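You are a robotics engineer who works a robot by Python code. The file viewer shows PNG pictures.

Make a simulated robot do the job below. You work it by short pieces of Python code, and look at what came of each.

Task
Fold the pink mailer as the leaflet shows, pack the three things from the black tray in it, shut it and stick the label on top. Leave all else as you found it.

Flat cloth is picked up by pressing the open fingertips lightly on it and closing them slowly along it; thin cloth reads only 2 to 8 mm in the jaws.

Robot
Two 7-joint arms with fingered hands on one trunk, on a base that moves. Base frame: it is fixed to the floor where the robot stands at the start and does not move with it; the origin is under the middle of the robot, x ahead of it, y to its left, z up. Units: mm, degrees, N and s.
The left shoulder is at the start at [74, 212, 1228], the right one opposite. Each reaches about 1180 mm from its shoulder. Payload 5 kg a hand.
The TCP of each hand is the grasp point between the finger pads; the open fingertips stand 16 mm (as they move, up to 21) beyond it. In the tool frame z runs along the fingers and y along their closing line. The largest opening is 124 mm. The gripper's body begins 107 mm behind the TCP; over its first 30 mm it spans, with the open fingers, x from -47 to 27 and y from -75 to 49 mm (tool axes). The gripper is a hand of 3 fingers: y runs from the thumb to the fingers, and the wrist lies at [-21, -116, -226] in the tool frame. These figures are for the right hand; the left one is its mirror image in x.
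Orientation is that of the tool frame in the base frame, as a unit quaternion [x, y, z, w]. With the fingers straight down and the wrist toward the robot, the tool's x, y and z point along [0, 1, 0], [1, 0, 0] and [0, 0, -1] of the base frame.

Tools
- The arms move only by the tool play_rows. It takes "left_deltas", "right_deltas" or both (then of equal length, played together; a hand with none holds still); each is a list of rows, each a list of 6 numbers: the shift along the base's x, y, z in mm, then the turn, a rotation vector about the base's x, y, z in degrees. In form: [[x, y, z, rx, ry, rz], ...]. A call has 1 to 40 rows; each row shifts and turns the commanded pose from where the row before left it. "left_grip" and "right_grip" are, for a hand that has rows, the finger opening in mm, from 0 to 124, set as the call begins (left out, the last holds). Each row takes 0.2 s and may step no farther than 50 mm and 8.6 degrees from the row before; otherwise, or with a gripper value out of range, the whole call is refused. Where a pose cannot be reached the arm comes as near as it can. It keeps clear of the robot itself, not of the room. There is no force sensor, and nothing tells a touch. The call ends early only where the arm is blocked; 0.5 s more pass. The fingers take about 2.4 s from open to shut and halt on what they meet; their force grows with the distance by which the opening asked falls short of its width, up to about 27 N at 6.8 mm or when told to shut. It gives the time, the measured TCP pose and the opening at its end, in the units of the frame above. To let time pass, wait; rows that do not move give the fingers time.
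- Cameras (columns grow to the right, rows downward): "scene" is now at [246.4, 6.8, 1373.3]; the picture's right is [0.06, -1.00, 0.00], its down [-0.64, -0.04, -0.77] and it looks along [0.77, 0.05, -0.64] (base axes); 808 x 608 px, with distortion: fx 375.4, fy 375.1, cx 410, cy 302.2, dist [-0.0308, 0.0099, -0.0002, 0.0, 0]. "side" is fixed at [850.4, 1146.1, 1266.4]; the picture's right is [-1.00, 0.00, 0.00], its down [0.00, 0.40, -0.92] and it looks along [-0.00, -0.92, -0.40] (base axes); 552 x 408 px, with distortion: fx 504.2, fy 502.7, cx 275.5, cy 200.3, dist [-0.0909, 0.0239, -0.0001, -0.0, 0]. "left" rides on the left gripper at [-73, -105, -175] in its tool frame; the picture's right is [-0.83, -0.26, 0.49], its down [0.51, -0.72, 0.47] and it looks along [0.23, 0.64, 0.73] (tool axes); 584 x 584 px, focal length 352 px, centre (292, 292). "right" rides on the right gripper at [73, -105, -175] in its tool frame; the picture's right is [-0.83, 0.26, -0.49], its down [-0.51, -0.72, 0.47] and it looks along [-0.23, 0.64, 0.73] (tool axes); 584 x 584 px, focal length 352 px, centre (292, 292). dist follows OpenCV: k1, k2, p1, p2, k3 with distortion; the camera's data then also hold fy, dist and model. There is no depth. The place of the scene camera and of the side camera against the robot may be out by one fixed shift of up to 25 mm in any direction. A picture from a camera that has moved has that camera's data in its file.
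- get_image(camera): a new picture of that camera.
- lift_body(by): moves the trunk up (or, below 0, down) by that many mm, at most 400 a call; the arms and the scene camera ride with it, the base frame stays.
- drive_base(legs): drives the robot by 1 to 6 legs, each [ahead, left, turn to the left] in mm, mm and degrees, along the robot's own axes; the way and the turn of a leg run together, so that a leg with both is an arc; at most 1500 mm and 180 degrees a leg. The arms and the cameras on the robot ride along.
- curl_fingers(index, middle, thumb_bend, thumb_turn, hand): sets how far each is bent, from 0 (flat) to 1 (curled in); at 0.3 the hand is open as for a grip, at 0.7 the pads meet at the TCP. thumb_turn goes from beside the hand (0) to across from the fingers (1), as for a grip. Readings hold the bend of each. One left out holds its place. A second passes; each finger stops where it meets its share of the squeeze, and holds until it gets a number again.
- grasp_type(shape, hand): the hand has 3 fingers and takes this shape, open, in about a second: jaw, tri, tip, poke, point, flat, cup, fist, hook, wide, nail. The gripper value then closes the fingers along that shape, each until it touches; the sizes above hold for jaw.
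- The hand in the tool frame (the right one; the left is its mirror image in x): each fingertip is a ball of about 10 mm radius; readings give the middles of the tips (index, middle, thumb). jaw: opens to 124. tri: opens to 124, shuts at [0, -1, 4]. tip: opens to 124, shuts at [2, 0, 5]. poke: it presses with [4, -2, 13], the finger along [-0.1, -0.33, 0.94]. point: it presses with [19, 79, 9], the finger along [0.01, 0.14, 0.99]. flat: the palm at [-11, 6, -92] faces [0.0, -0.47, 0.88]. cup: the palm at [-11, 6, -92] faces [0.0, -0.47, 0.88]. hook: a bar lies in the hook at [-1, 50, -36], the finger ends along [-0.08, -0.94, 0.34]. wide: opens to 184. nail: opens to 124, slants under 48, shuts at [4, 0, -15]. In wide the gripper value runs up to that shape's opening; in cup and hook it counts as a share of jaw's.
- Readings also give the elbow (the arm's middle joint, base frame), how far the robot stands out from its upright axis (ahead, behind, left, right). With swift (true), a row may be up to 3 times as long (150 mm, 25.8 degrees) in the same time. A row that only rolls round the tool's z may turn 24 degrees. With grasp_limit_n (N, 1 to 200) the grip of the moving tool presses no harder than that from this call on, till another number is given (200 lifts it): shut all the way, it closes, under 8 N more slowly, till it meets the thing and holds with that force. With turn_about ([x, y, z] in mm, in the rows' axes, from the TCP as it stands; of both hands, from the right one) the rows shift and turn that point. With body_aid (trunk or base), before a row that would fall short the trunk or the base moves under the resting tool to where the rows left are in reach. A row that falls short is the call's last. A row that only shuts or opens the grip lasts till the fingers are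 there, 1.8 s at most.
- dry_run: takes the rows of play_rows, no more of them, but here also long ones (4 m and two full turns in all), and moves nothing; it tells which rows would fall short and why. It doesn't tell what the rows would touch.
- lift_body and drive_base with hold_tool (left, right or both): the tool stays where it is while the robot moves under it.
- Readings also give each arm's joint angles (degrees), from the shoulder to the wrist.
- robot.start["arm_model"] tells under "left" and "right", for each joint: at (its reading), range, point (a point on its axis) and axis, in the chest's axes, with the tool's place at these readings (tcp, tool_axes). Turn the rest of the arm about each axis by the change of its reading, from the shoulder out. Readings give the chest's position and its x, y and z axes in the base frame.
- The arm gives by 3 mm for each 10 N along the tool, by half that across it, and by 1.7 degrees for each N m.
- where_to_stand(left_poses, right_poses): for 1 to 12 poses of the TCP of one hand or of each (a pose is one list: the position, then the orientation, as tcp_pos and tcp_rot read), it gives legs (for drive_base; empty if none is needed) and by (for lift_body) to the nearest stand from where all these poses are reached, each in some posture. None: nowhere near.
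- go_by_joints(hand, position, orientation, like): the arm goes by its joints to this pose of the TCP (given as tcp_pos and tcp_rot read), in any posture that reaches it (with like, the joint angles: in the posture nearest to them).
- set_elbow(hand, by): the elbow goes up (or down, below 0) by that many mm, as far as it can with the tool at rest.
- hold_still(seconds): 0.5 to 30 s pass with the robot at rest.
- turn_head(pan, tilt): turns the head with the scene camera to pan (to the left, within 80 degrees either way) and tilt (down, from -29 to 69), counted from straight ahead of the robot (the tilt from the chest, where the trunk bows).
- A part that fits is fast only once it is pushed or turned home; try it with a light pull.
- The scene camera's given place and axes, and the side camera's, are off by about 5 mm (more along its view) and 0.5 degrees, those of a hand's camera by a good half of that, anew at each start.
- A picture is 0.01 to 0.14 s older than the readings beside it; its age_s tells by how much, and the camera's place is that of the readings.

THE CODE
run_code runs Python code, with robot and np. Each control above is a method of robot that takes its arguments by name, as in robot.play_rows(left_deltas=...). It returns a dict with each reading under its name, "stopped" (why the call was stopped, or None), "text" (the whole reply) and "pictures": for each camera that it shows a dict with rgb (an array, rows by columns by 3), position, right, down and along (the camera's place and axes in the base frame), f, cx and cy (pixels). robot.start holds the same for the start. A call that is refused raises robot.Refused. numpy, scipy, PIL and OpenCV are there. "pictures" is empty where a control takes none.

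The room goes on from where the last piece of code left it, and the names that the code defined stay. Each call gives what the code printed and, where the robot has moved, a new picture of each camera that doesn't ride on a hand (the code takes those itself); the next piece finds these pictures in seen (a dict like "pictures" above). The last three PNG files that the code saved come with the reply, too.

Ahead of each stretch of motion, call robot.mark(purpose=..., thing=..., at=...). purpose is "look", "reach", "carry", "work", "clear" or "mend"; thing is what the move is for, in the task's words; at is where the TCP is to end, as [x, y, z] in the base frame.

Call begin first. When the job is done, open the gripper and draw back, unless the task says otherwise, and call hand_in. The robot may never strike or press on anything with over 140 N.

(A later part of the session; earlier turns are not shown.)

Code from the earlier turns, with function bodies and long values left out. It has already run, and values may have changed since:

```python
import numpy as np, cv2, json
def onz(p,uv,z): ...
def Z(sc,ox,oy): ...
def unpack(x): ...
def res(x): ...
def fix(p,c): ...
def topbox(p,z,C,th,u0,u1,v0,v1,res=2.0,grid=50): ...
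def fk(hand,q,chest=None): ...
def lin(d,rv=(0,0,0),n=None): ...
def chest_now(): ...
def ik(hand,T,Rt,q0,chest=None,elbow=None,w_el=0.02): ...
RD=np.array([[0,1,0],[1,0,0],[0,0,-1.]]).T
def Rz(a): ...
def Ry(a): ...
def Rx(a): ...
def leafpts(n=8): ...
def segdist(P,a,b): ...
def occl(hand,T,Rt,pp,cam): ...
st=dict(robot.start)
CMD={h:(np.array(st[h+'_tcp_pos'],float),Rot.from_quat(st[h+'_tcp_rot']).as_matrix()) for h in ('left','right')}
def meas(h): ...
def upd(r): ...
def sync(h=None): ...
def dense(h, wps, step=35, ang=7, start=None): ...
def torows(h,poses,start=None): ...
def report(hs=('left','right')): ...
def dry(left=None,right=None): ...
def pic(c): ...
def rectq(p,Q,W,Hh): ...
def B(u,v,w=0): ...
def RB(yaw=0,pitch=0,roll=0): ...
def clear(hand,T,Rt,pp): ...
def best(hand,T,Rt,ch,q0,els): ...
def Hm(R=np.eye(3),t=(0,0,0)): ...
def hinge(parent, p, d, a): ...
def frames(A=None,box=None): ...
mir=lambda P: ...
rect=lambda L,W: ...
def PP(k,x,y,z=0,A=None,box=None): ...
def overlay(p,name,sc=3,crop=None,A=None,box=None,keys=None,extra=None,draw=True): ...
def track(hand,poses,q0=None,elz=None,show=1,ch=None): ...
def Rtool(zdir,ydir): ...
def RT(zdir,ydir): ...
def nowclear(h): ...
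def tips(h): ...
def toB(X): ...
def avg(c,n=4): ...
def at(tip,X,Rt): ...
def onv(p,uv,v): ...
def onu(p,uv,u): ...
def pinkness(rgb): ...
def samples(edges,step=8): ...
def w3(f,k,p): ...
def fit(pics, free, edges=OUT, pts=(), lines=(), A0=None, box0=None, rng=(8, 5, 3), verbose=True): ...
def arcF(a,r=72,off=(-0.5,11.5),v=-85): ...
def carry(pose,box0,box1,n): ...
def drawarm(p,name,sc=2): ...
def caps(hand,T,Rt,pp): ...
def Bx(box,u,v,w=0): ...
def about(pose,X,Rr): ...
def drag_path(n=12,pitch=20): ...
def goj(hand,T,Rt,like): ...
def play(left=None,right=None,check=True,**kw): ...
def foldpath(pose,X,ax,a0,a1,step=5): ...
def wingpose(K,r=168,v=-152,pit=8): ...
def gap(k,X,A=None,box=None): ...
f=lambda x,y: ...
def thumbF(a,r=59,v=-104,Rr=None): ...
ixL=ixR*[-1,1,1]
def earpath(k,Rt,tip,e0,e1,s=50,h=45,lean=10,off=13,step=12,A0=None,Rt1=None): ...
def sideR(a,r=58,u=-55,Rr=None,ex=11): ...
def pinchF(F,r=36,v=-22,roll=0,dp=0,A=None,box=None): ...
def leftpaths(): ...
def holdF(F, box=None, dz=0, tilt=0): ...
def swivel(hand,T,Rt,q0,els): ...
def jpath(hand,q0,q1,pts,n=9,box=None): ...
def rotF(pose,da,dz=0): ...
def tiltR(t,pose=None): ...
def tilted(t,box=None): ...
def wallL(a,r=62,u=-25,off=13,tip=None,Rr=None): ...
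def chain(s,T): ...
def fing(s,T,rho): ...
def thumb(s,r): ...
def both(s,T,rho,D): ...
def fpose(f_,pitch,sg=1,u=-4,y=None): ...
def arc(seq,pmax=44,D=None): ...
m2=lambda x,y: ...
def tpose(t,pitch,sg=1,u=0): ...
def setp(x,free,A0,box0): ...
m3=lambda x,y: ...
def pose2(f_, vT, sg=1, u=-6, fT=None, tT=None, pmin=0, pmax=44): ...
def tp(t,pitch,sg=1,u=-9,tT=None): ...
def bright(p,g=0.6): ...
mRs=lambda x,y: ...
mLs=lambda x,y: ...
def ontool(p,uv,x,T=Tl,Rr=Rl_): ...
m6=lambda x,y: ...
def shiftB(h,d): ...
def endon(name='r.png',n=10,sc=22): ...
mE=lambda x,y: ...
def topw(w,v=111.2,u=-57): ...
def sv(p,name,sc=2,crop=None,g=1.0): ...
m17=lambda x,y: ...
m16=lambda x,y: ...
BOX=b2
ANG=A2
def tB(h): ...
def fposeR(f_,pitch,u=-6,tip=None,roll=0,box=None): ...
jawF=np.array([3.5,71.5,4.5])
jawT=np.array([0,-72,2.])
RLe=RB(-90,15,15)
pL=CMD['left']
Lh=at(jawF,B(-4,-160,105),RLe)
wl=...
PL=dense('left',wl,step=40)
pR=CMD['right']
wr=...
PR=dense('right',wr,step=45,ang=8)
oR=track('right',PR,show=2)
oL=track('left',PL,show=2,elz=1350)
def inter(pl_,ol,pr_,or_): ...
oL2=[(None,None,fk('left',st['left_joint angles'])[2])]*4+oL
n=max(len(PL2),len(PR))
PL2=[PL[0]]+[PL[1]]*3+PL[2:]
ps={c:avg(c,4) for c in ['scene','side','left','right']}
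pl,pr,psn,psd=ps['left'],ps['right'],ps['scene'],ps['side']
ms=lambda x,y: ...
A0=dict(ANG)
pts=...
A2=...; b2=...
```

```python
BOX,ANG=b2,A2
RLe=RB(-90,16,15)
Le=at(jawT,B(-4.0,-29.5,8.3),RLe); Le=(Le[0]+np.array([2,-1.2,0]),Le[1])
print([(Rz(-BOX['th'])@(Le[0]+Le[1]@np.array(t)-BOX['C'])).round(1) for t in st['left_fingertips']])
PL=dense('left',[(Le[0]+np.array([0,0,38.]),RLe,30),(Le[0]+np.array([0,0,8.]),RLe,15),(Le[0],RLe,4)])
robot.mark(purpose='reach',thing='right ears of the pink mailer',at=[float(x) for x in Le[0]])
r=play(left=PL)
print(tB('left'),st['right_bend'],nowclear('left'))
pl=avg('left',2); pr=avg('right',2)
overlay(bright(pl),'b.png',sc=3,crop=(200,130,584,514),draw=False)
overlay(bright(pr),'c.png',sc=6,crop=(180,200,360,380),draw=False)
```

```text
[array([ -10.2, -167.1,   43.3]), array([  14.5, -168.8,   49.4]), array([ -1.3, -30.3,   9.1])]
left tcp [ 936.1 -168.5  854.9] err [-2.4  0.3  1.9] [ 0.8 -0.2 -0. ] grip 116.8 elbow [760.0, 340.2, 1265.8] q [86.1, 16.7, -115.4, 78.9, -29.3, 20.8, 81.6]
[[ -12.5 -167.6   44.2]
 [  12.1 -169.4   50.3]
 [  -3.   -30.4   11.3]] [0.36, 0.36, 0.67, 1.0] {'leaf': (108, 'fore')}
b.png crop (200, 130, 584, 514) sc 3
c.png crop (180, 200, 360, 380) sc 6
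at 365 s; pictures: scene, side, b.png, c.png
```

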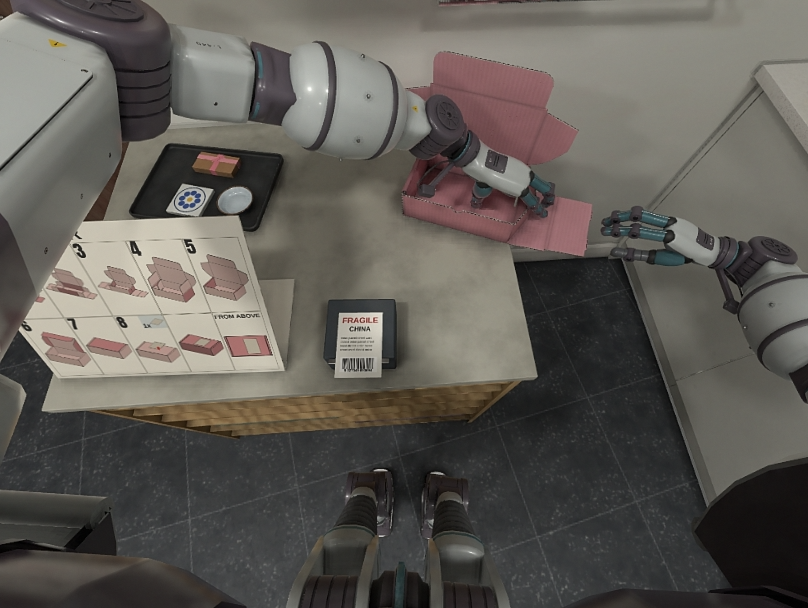

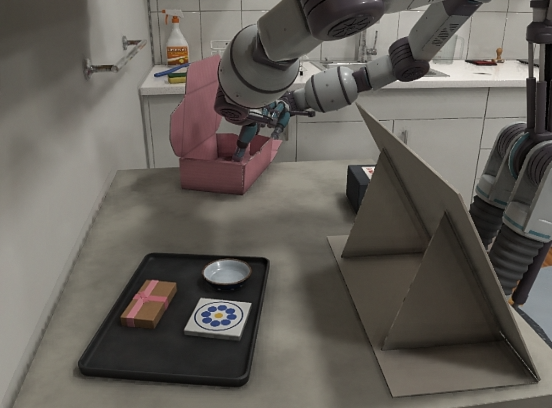

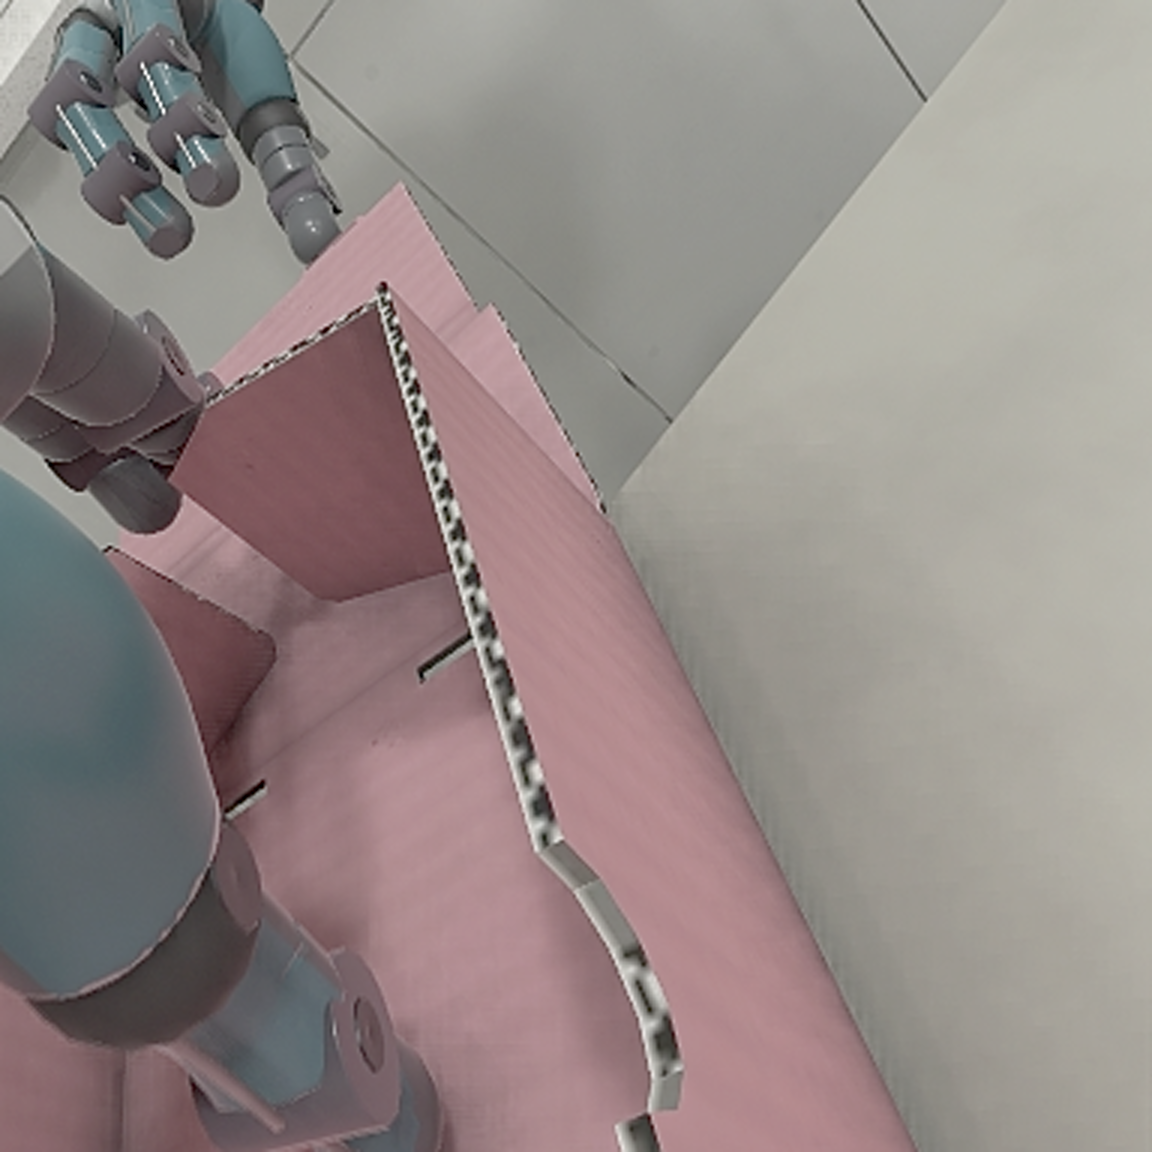

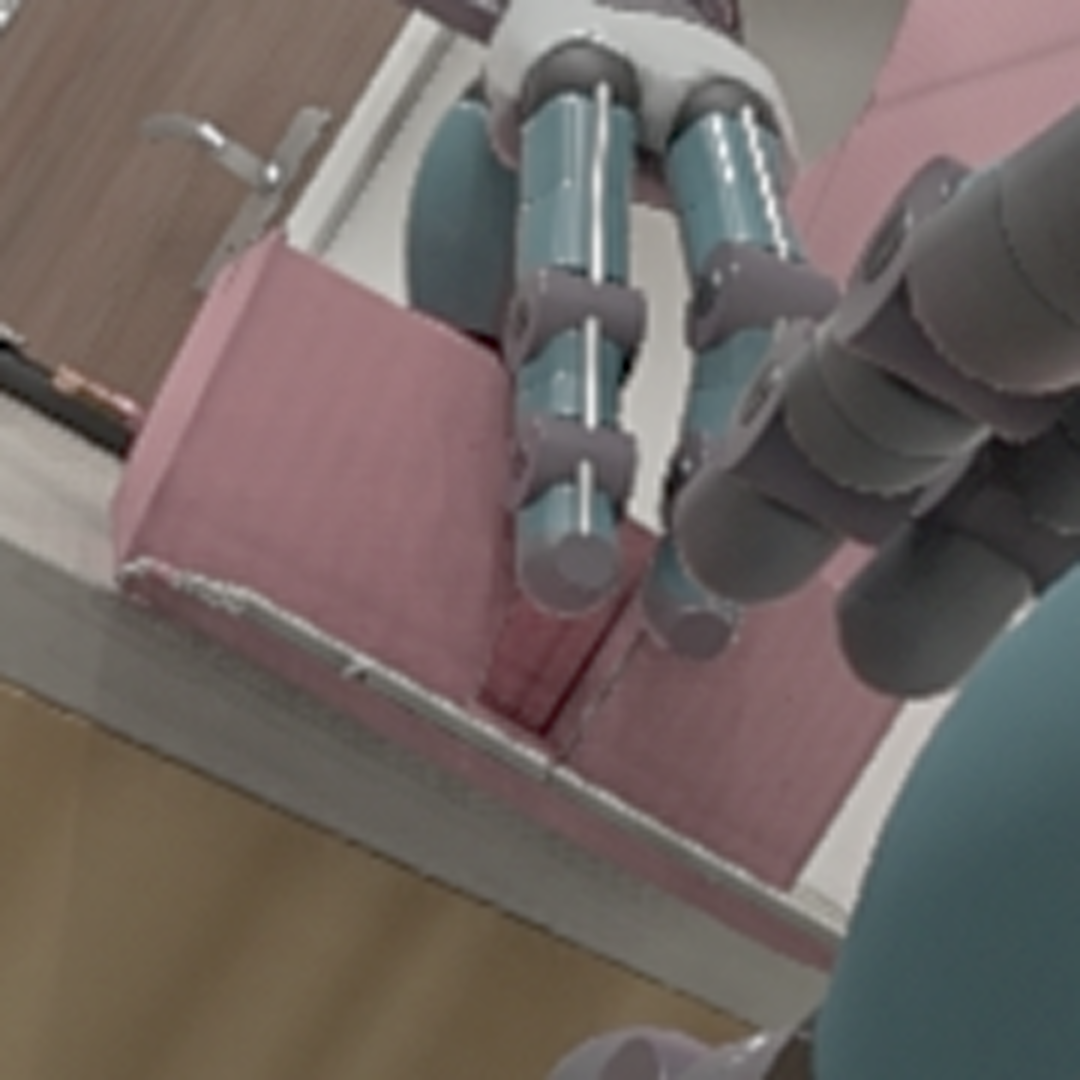

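```python
robot.mark(purpose='work',thing='right ears of the pink mailer',at=[float(x) for x in CMD['left'][0]])
r=upd(robot.curl_fingers(hand='left',index=.6,middle=.6))
print(tB('left'),st['left_bend']); report(['left'])
ps={c:avg(c,3) for c in ['scene','side','left','right']}
pl,pr,psn,psd=ps['left'],ps['right'],ps['scene'],ps['side']
overlay(psn,'a.png',sc=None)
overlay(bright(pl),'b.png',sc=3,crop=(200,130,584,514),draw=False)
overlay(bright(pr),'c.png',sc=5,crop=(160,170,370,380),draw=False)
```

```text
[[ -10.8 -131.    29.5]
 [  11.5 -125.7   38.5]
 [  -2.7  -30.1   11.6]] [0.54, 0.59, 0.35, 0.98]
left tcp [ 936.6 -168.4  855. ] err [-1.9  0.4  2. ] [ 0.9 -0.4  0.2] grip 89.2 elbow [759.5, 339.8, 1264.3] q [86.3, 16.6, -115.5, 78.9, -29.4, 20.7, 81.7]
a.png crop (376, 31, 611, 276) sc 4.898
b.png crop (200, 130, 584, 514) sc 3
c.png crop (160, 170, 370, 380) sc 5
at 366 s; pictures: scene, side, a.png, b.png, c.png
```

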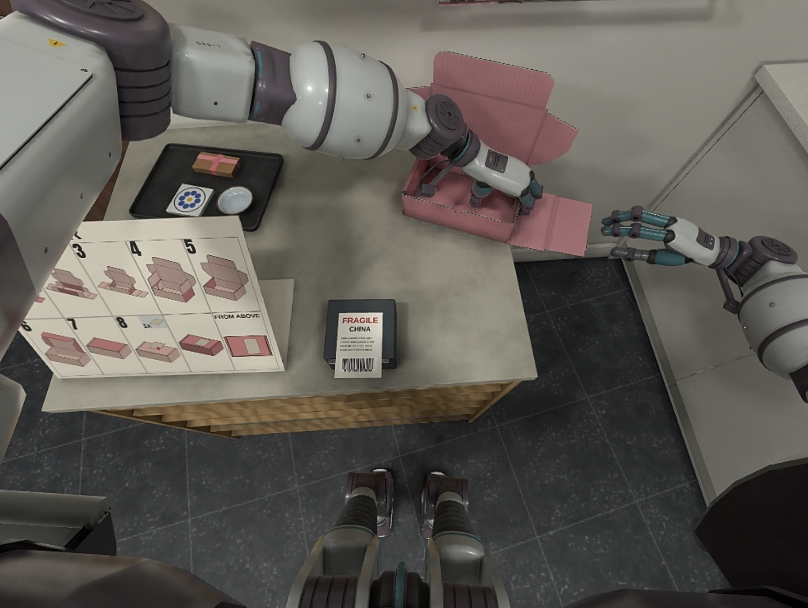

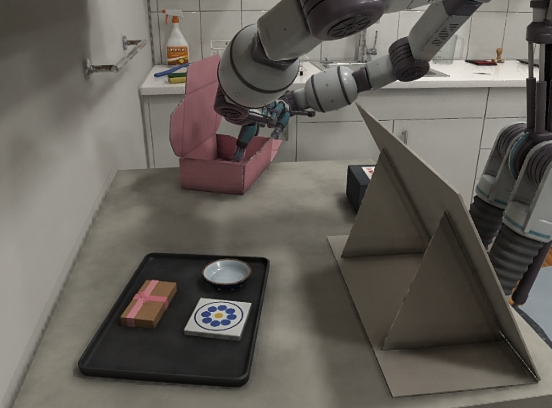

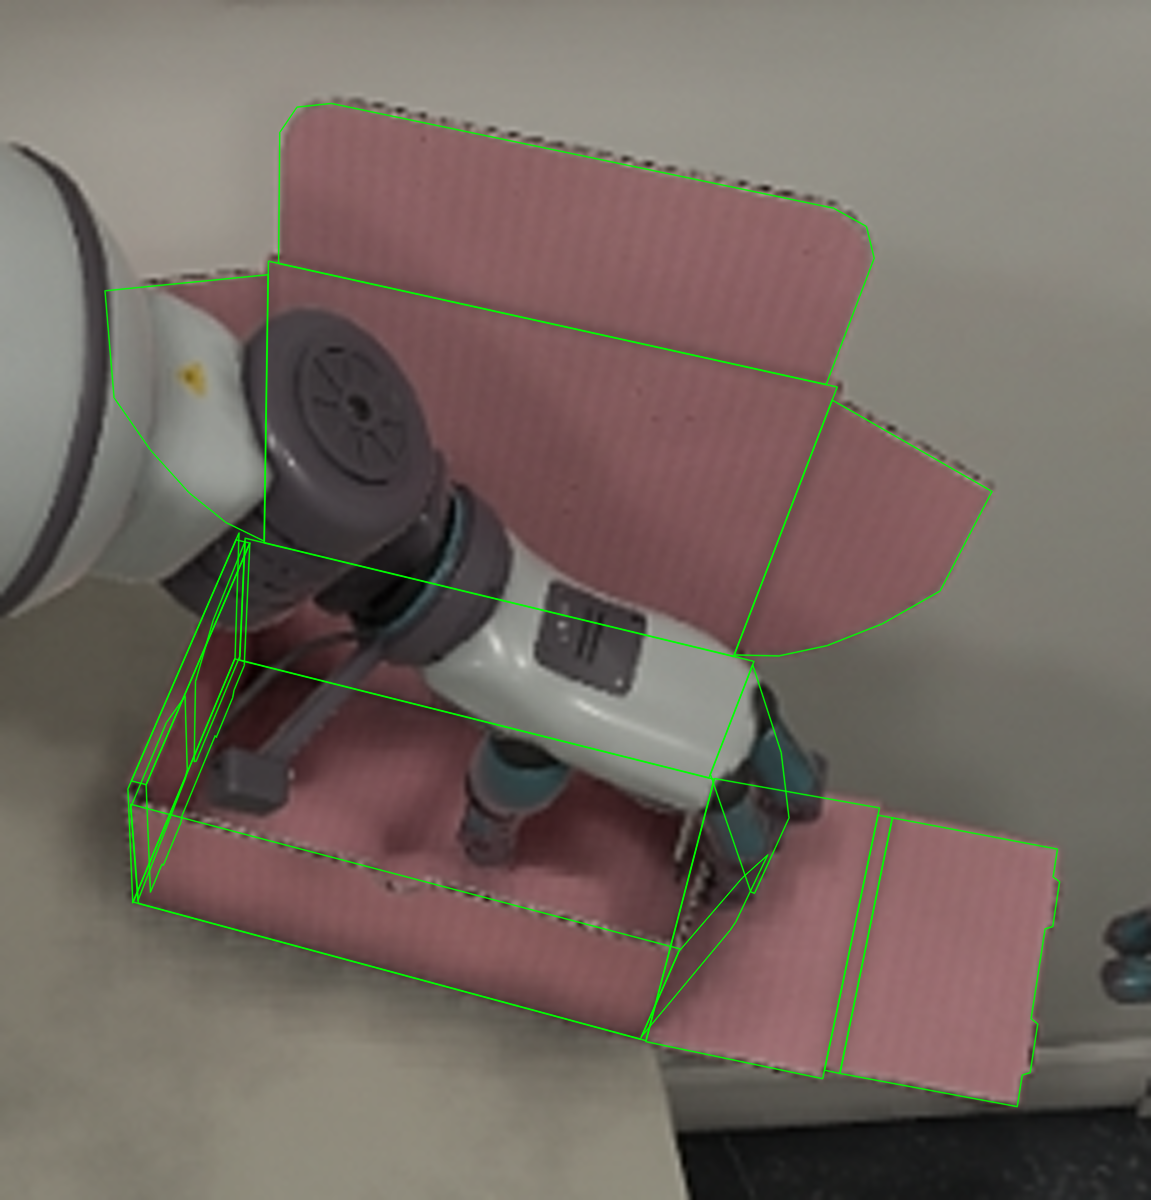

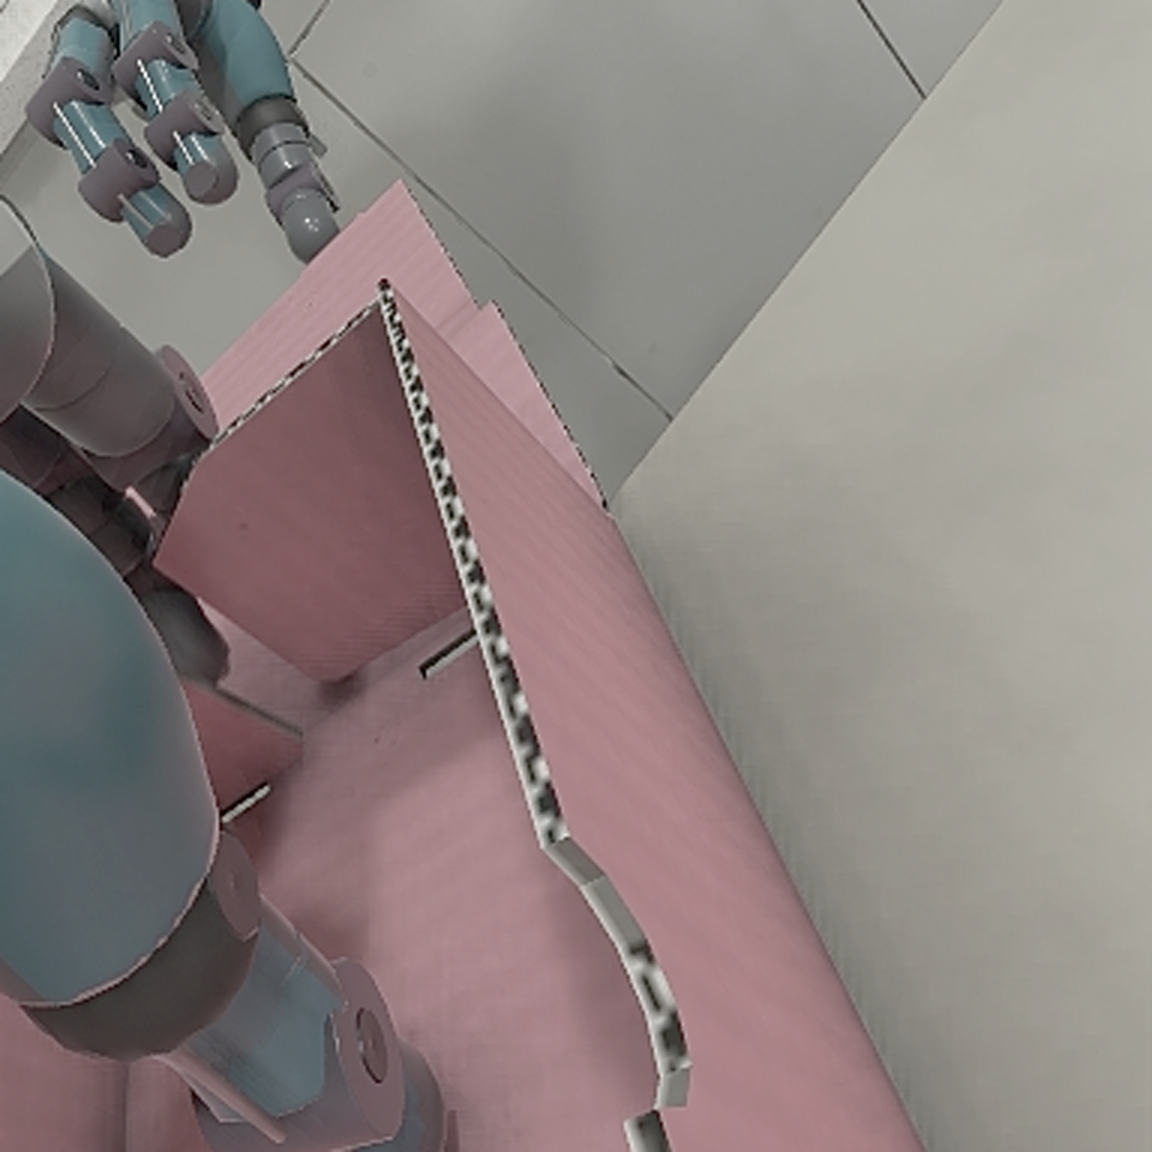

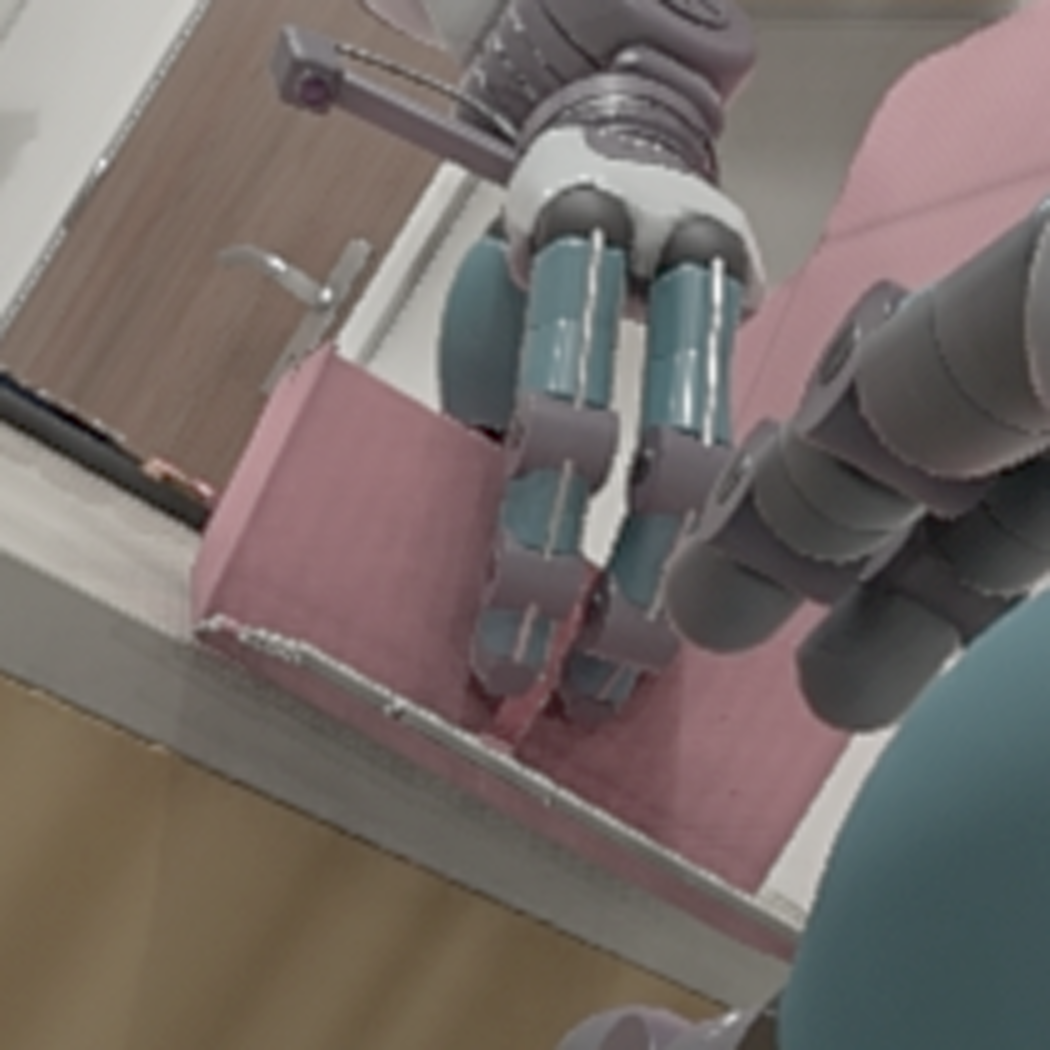

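```python
print(st['right_fingertips'])
fR=np.mean(st['right_fingertips'][:2],0); thR=np.array(st['right_fingertips'][2]); print(fR,thR)
UR=-3
w=[fposeR((296,5),53,u=UR)+(30,),fposeR((278,-16),54,u=UR)+(20,),fposeR((260,-12),54,u=UR)+(20,)]
for s,rho in [(6,62),(14,61),(22,60),(30,59),(37,58),(43,57)]:
    w.append(fposeR(fing(s,0,rho),54-(s-6)*.08,u=UR)+(22,))
PR=dense('right',w)
print(len(PR)); track('right',PR,show=4)
robot.mark(purpose='work',thing='right side wall of the pink mailer',at=[float(x) for x in PR[-1][0]])
r=play(right=PR)
print(tB('left'),tB('right'),st['left_bend'])
ps={c:avg(c,2) for c in ['scene','left','right']}
pl,pr,psn=ps['left'],ps['right'],ps['scene']
A=dict(ANG,sR=44,eFR=88,eBR=92)
overlay(psn,'a.png',sc=None,A=A)
overlay(bright(pl),'b.png',sc=3,crop=(200,130,584,514),draw=False)
overlay(bright(pr),'c.png',sc=3,crop=(100,100,484,484),A=A,keys=['sR','tR','iR','F'])
```

```text
[[7.7, 61.9, 5.3], [-15.0, 62.5, 4.7], [0.2, -16.0, 3.2]]
[-3.6 62.2  5. ] [  0.2 -16.    3.2]
11
0 [ 865. -399.  806.] [  25.   44.  -21.   52.  143.  -88. -114.] 0.0 [ 440. -517. 1049.] {}
4 [ 882. -363.  764.] [  30.   39.  -26.   41.  142.  -91. -119.] 0.0 [ 483. -479. 1035.] {}
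8 [ 885. -350.  839.] [  24.   44.  -20.   61.  142.  -82. -108.] 0.0 [ 436. -517. 1048.] {}
10 [ 890. -333.  865.] [  23.   45.  -19.   67.  140.  -78. -105.] 0.0 [ 427. -525. 1052.] {}
right tcp [ 891.  -330.8  866.5] err [1.3 2.  1.4] [-0.3  0.2  0.3] grip 63.4 elbow [429.0, -525.1, 1049.5] q [22.9, 45.3, -19.2, 67.3, 139.9, -78.4, -104.0]
[[ -11.4 -126.    31.6]
 [  11.4 -125.4   38.1]
 [  -4.1  -32.4   10.7]] [[ -13.7 -224.3   88.1]
 [  10.1 -224.8   87.5]
 [  -6.1 -275.2   29.1]] [0.6, 0.6, 0.35, 0.98]
a.png crop (376, 31, 610, 263) sc 5.172
b.png crop (200, 130, 584, 514) sc 3
c.png crop (100, 100, 484, 484) sc 3
at 369 s; pictures: scene, side, a.png, b.png, c.png
```

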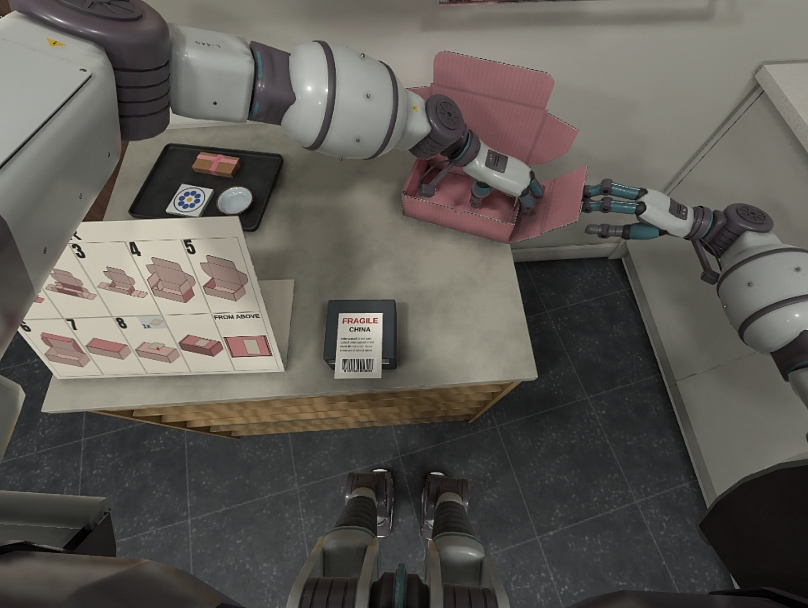

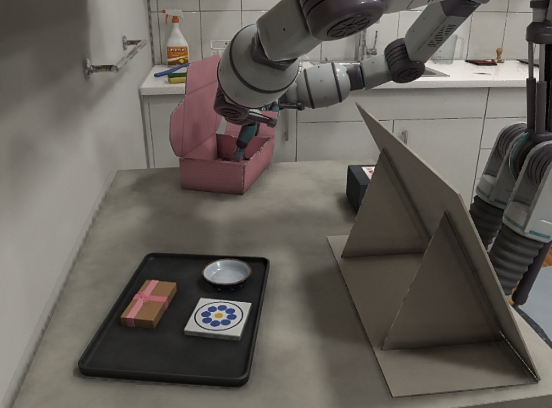

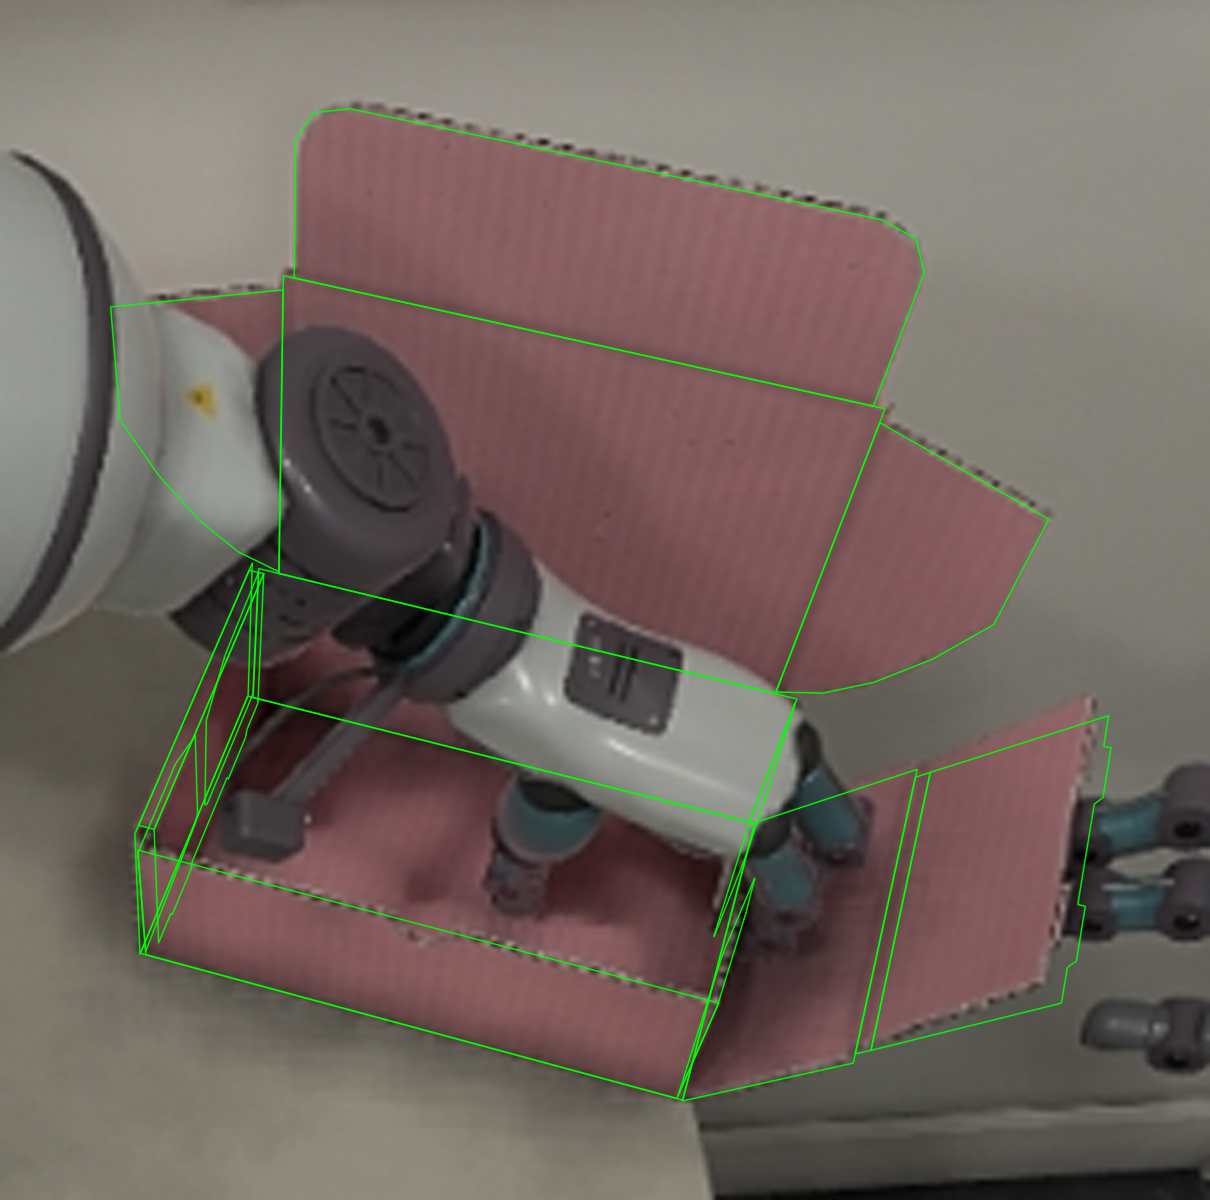

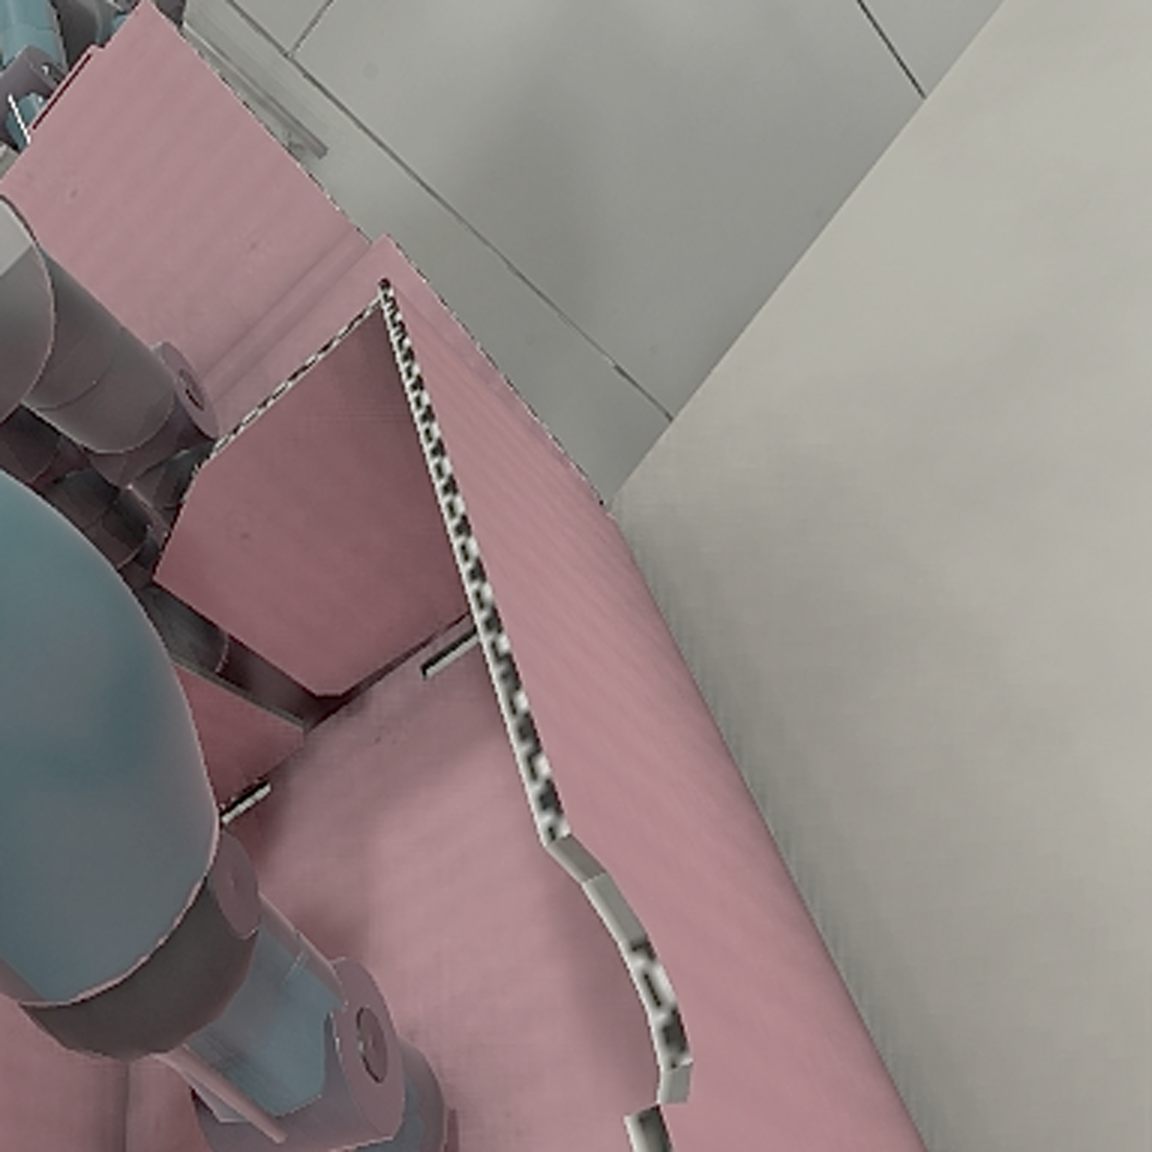

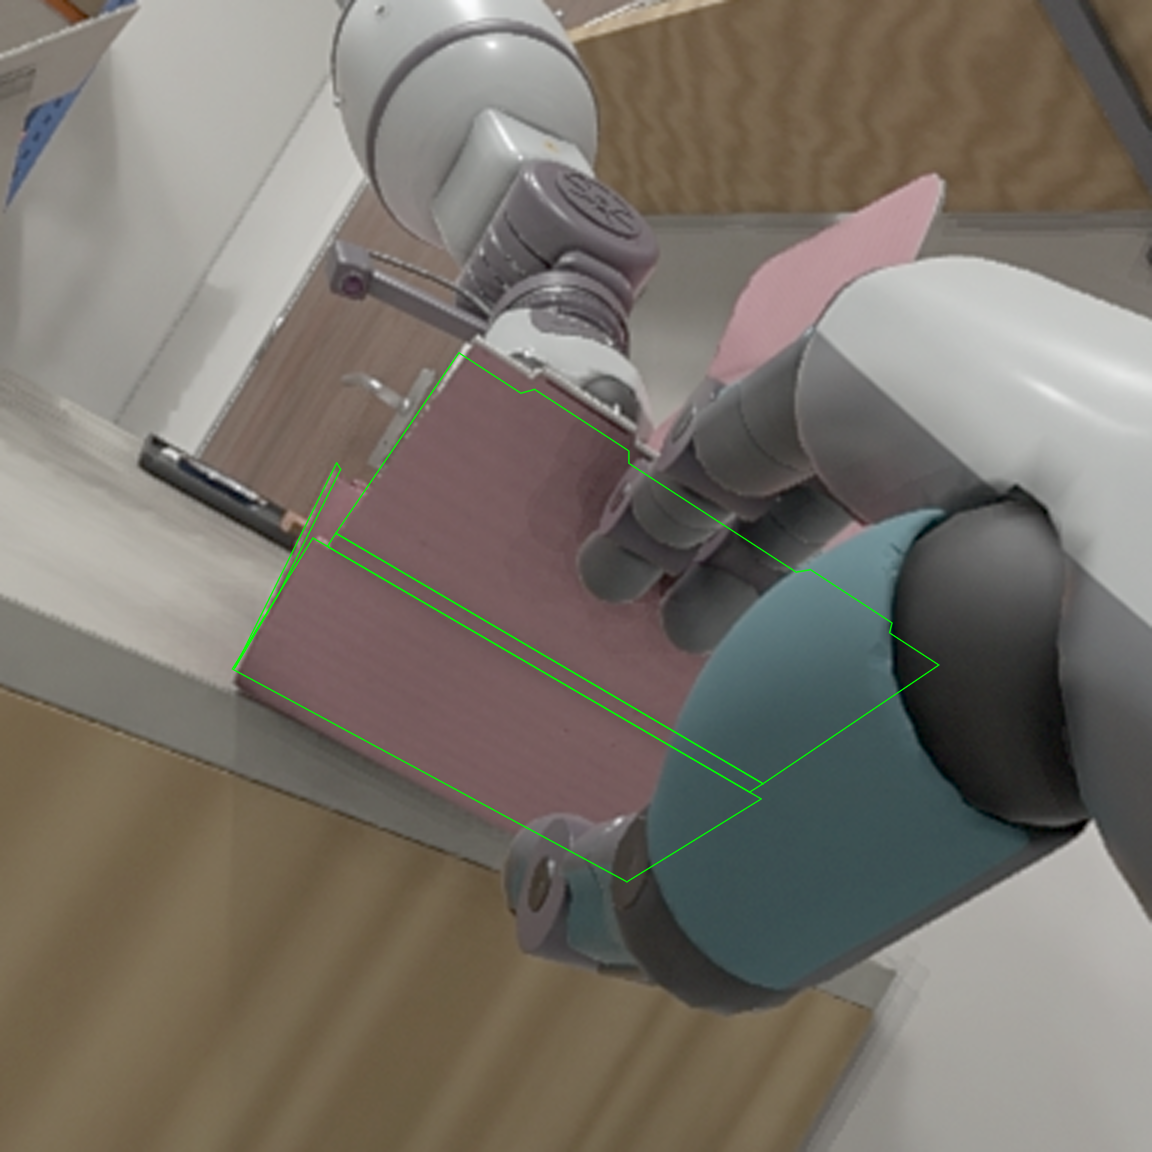

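```python
Lth=CMD['left'][0]+CMD['left'][1]@jawT
PL=[at(jawT,Lth+Rz(BOX['th'])@np.array([0,3*t,0]),RB(-90,16+17*t,15)) for t in (.2,.45,.7,.9,1,1,1)]
PR=[fposeR(fing(s,0,rho),p,u=UR) for s,rho,p in [(45,57,51),(50,56,50),(56,55,49),(62,54,48),(69,53,47),(75,52,46),(80,51,45)]]
o=track('left',PL,show=3)
robot.mark(purpose='work',thing='right side wall of the pink mailer',at=[float(x) for x in PR[-1][0]])
if clear('left',*PL[-1],o[-1][2]).get('leaf',(200,))[0]>50:
    r=play(left=PL,right=PR)
    print(tB('left'),tB('right'),st['left_bend'],nowclear('left'))
    ps={c:avg(c,2) for c in ['scene','left','right']}
    pl,pr,psn=ps['left'],ps['right'],ps['scene']
    A=dict(ANG,sR=80,eFR=88,eBR=92)
    overlay(psn,'a.png',sc=None,A=A)
    overlay(bright(pl),'b.png',sc=2,crop=(0,0,584,584),draw=False)
    overlay(bright(pr),'c.png',sc=3,crop=(100,100,484,484),A=A,keys=['sR','tR','iR','F'])
```

```text
0 [ 939. -167.  857.] [  83.   18. -111.   78.  -25.   24.   75.] 0.0 [ 749.  352. 1243.] {'leaf': (90, 'fore')}
3 [ 941. -158.  870.] [  76.   22. -103.   75.  -14.   32.   61.] 0.0 [ 724.  379. 1196.] {'leaf': (44, 'upper')}
6 [ 942. -157.  872.] [  75.   22. -102.   74.  -13.   33.   60.] 0.0 [ 721.  381. 1190.] {'leaf': (37, 'upper')}
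at 369 s; pictures: none, as the robot has not moved
```

```python
BT={'C':np.array([966,-8,823.]),'th':-15.}
RBx=lambda box,yaw=0,pitch=0,roll=0: Rz(box['th']+yaw)@Ry(-pitch)@Rx(roll)@RD
pin=(Bx(BT,-78.4,45,45),RBx(BT,0,0,0))
top=at(ixL,Bx(BT,-57,-111,95),RBx(BT,-27,8,-15))
l33=(PL[-1][0]+np.array([0,66,0]),PL[-1][1])
for elz in (1300,1350):
    print('elz',elz)
    o=track('left',[CMD['left']]+PL[::3]+[l33],elz=elz)
    way=dense('left',[(l33[0]+np.array([0,0,70.]),RBx(BT,-75,22,12)),(pin[0]+[0,0,60],pin[1]),pin],start=l33,step=40,ang=10)
    o=track('left',way,q0=o[-1][0],elz=elz,show=3)
    way=dense('left',[(pin[0]+[0,0,70],pin[1]),top],start=pin,step=40,ang=10)
    o=track('left',way,q0=o[-1][0],elz=elz,show=3)
```

```text
elz 1300
0 [ 938. -169.  853.] [  89.   15. -121.   78.  -12.   20.   68.] 0.0 [ 766.  326. 1285.] {}
1 [ 939. -167.  857.] [  91.   15. -124.   78.    6.   22.   53.] 0.0 [ 768.  325. 1294.] {}
2 [ 941. -158.  870.] [  91.   15. -130.   75.   35.   35.   30.] 0.0 [ 768.  327. 1296.] {'leaf': (116, 'bulb')}
3 [ 942. -157.  872.] [  92.   14. -132.   74.   38.   37.   27.] 0.0 [ 768.  325. 1297.] {'leaf': (115, 'bulb')}
4 [942. -91. 872.] [  96.   17. -140.   77.   45.   43.   22.] 0.0 [ 766.  350. 1327.] {'leaf': (103, 'bulb')}
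0 [942. -91. 907.] [  97.   23. -131.   87.   37.   26.   30.] 0.0 [ 754.  396. 1344.] {'leaf': (101, 'bulb')}
3 [932. -54. 939.] [  94.   34. -118.  103.   34.   -9.   42.] 0.0 [ 716.  473. 1330.] {'leaf': (74, 'bulb')}
6 [917.   1. 933.] [  90.   39. -110.  112.   28.  -37.   64.] 0.0 [ 690.  507. 1303.] {'leaf': (48, 'bulb')}
9 [902.  56. 928.] [  89.   40. -108.  115.   34.  -61.   81.] 0.0 [ 687.  510. 1300.] {'leaf': (52, 'bulb')}
11 [902.  56. 868.] [  89.   36. -115.  111.   29.  -56.   87.] 0.0 [ 699.  491. 1292.] {'leaf': (19, 'bulb')}
0 [902.  56. 903.] [  90.   38. -113.  114.   32.  -58.   85.] 0.0 [ 695.  500. 1305.] {'leaf': (41, 'bulb')}
3 [869.  11. 919.] [  89.   40. -111.  116.   31.  -44.   77.] 0.0 [ 683.  516. 1300.] {'leaf': (35, 'bulb'), 'disp': (116, 'thumb')}
5 [835. -35. 900.] [  89.   39. -116.  114.   27.  -26.   75.] 0.0 [ 689.  505. 1294.] {'leaf': (11, 'bulb'), 'disp': (100, 'thumb')}
elz 1350
0 [ 938. -169.  853.] [  93.   12. -128.   78.    7.   20.   54.] 0.0 [ 773.  308. 1311.] {}
1 [ 939. -167.  857.] [  96.   11. -134.   78.   29.   24.   36.] 0.0 [ 778.  295. 1330.] {}
2 [ 941. -158.  870.] [  97.    9. -142.   75.   52.   40.   20.] 0.0 [ 779.  287. 1334.] {}
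3 [ 942. -157.  872.] [  97.    8. -145.   74.   56.   44.   18.] 0.0 [ 780.  280. 1338.] {}
4 [942. -91. 872.] [  99.   13. -147.   77.   54.   47.   17.] 0.0 [ 774.  323. 1348.] {'leaf': (112, 'bulb')}
0 [942. -91. 907.] [ 103.   17. -143.   87.   57.   33.   17.] 0.0 [ 768.  352. 1388.] {}
3 [932. -54. 939.] [  97.   33. -121.  103.   22.   -8.   57.] 0.0 [ 722.  465. 1346.] {'leaf': (80, 'bulb')}
6 [917.   1. 933.] [  98.   36. -121.  112.   23.  -34.   76.] 0.0 [ 709.  487. 1354.] {'leaf': (68, 'bulb')}
9 [902.  56. 928.] [  97.   37. -118.  115.   34.  -56.   88.] 0.0 [ 705.  493. 1350.] {'leaf': (71, 'bulb')}
11 [902.  56. 868.] [  96.   33. -125.  111.   28.  -52.   95.] 0.0 [ 719.  468. 1338.] {'leaf': (38, 'bulb')}
0 [902.  56. 903.] [  98.   34. -123.  114.   32.  -54.   93.] 0.0 [ 715.  478. 1357.] {'leaf': (61, 'bulb')}
3 [869.  11. 919.] [  97.   37. -122.  116.   28.  -40.   87.] 0.0 [ 703.  496. 1349.] {'leaf': (54, 'bulb'), 'disp': (116, 'thumb')}
5 [835. -35. 900.] [  96.   35. -126.  114.   16.  -23.   92.] 0.0 [ 711.  482. 1341.] {'leaf': (30, 'bulb'), 'disp': (100, 'thumb')}
at 369 s; pictures: none, as the robot has not moved
```

```python
robot.mark(purpose='work',thing='right side wall of the pink mailer',at=[float(x) for x in PR[-1][0]])
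r=upd(robot.set_elbow(hand='left',by=45)); report(['left'])
o=track('left',PL,show=3)
if clear('left',*PL[-1],o[-1][2]).get('leaf',(200,))[0]>50:
    r=play(left=PL,right=PR)
    print(tB('left'),tB('right'),st['left_bend'],nowclear('left'))
    ps={c:avg(c,2) for c in ['scene','left','right']}
    pl,pr,psn=ps['left'],ps['right'],ps['scene']
    A=dict(ANG,sR=80,eFR=88,eBR=92)
    overlay(psn,'a.png',sc=None,A=A)
    overlay(bright(pl),'b.png',sc=2,crop=(0,0,584,584),draw=False)
    overlay(bright(pr),'c.png',sc=3,crop=(100,100,484,484),A=A,keys=['sR','tR','iR','F'])
```

```text
left tcp [ 935.6 -169.9  854.5] err [-2.9 -1.1  1.5] [ 0.9 -0.5 -0.1] grip 83.7 elbow [772.5, 314.9, 1302.8] q [91.9, 13.5, -125.0, 78.9, -3.7, 18.8, 62.3]
0 [ 939. -167.  857.] [  89.   15. -122.   78.   -1.   22.   58.] 0.0 [ 764.  331. 1284.] {}
3 [ 941. -158.  870.] [  83.   20. -115.   75.    8.   31.   47.] 0.0 [ 746.  362. 1242.] {'leaf': (85, 'fore')}
6 [ 942. -157.  872.] [  82.   20. -115.   74.    9.   33.   45.] 0.0 [ 743.  365. 1237.] {'leaf': (80, 'fore')}
left tcp [ 942.2 -149.4  877.3] err [0.5 7.5 5.2] [ 2.5 -0.7  0.4] grip 86.7 elbow [737.2, 373.3, 1235.0] q [81.6, 21.5, -111.3, 76.2, -1.1, 29.9, 53.4]
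right tcp [ 907.6 -265.2  909.5] err [-0.7 -1.4 -1.9] [ 0.6  0.  -0.2] grip 63.0 elbow [433.3, -535.5, 1064.0] q [24.0, 47.6, -22.8, 80.2, 135.4, -66.2, -94.8]
[[ -11.1 -103.6   60.2]
 [  12.5 -100.7   65.6]
 [  -0.9  -12.2   15.3]] [[ -15.  -152.7  126.1]
 [   6.5 -154.7  127.1]
 [  -7.3 -208.8   72.8]] [0.61, 0.6, 0.34, 0.99] {'leaf': (77, 'fore')}
a.png crop (376, 31, 598, 263) sc 5.172
b.png crop (0, 0, 584, 584) sc 2
c.png crop (100, 100, 484, 484) sc 3
at 372 s; pictures: scene, side, a.png, b.png, c.png
```

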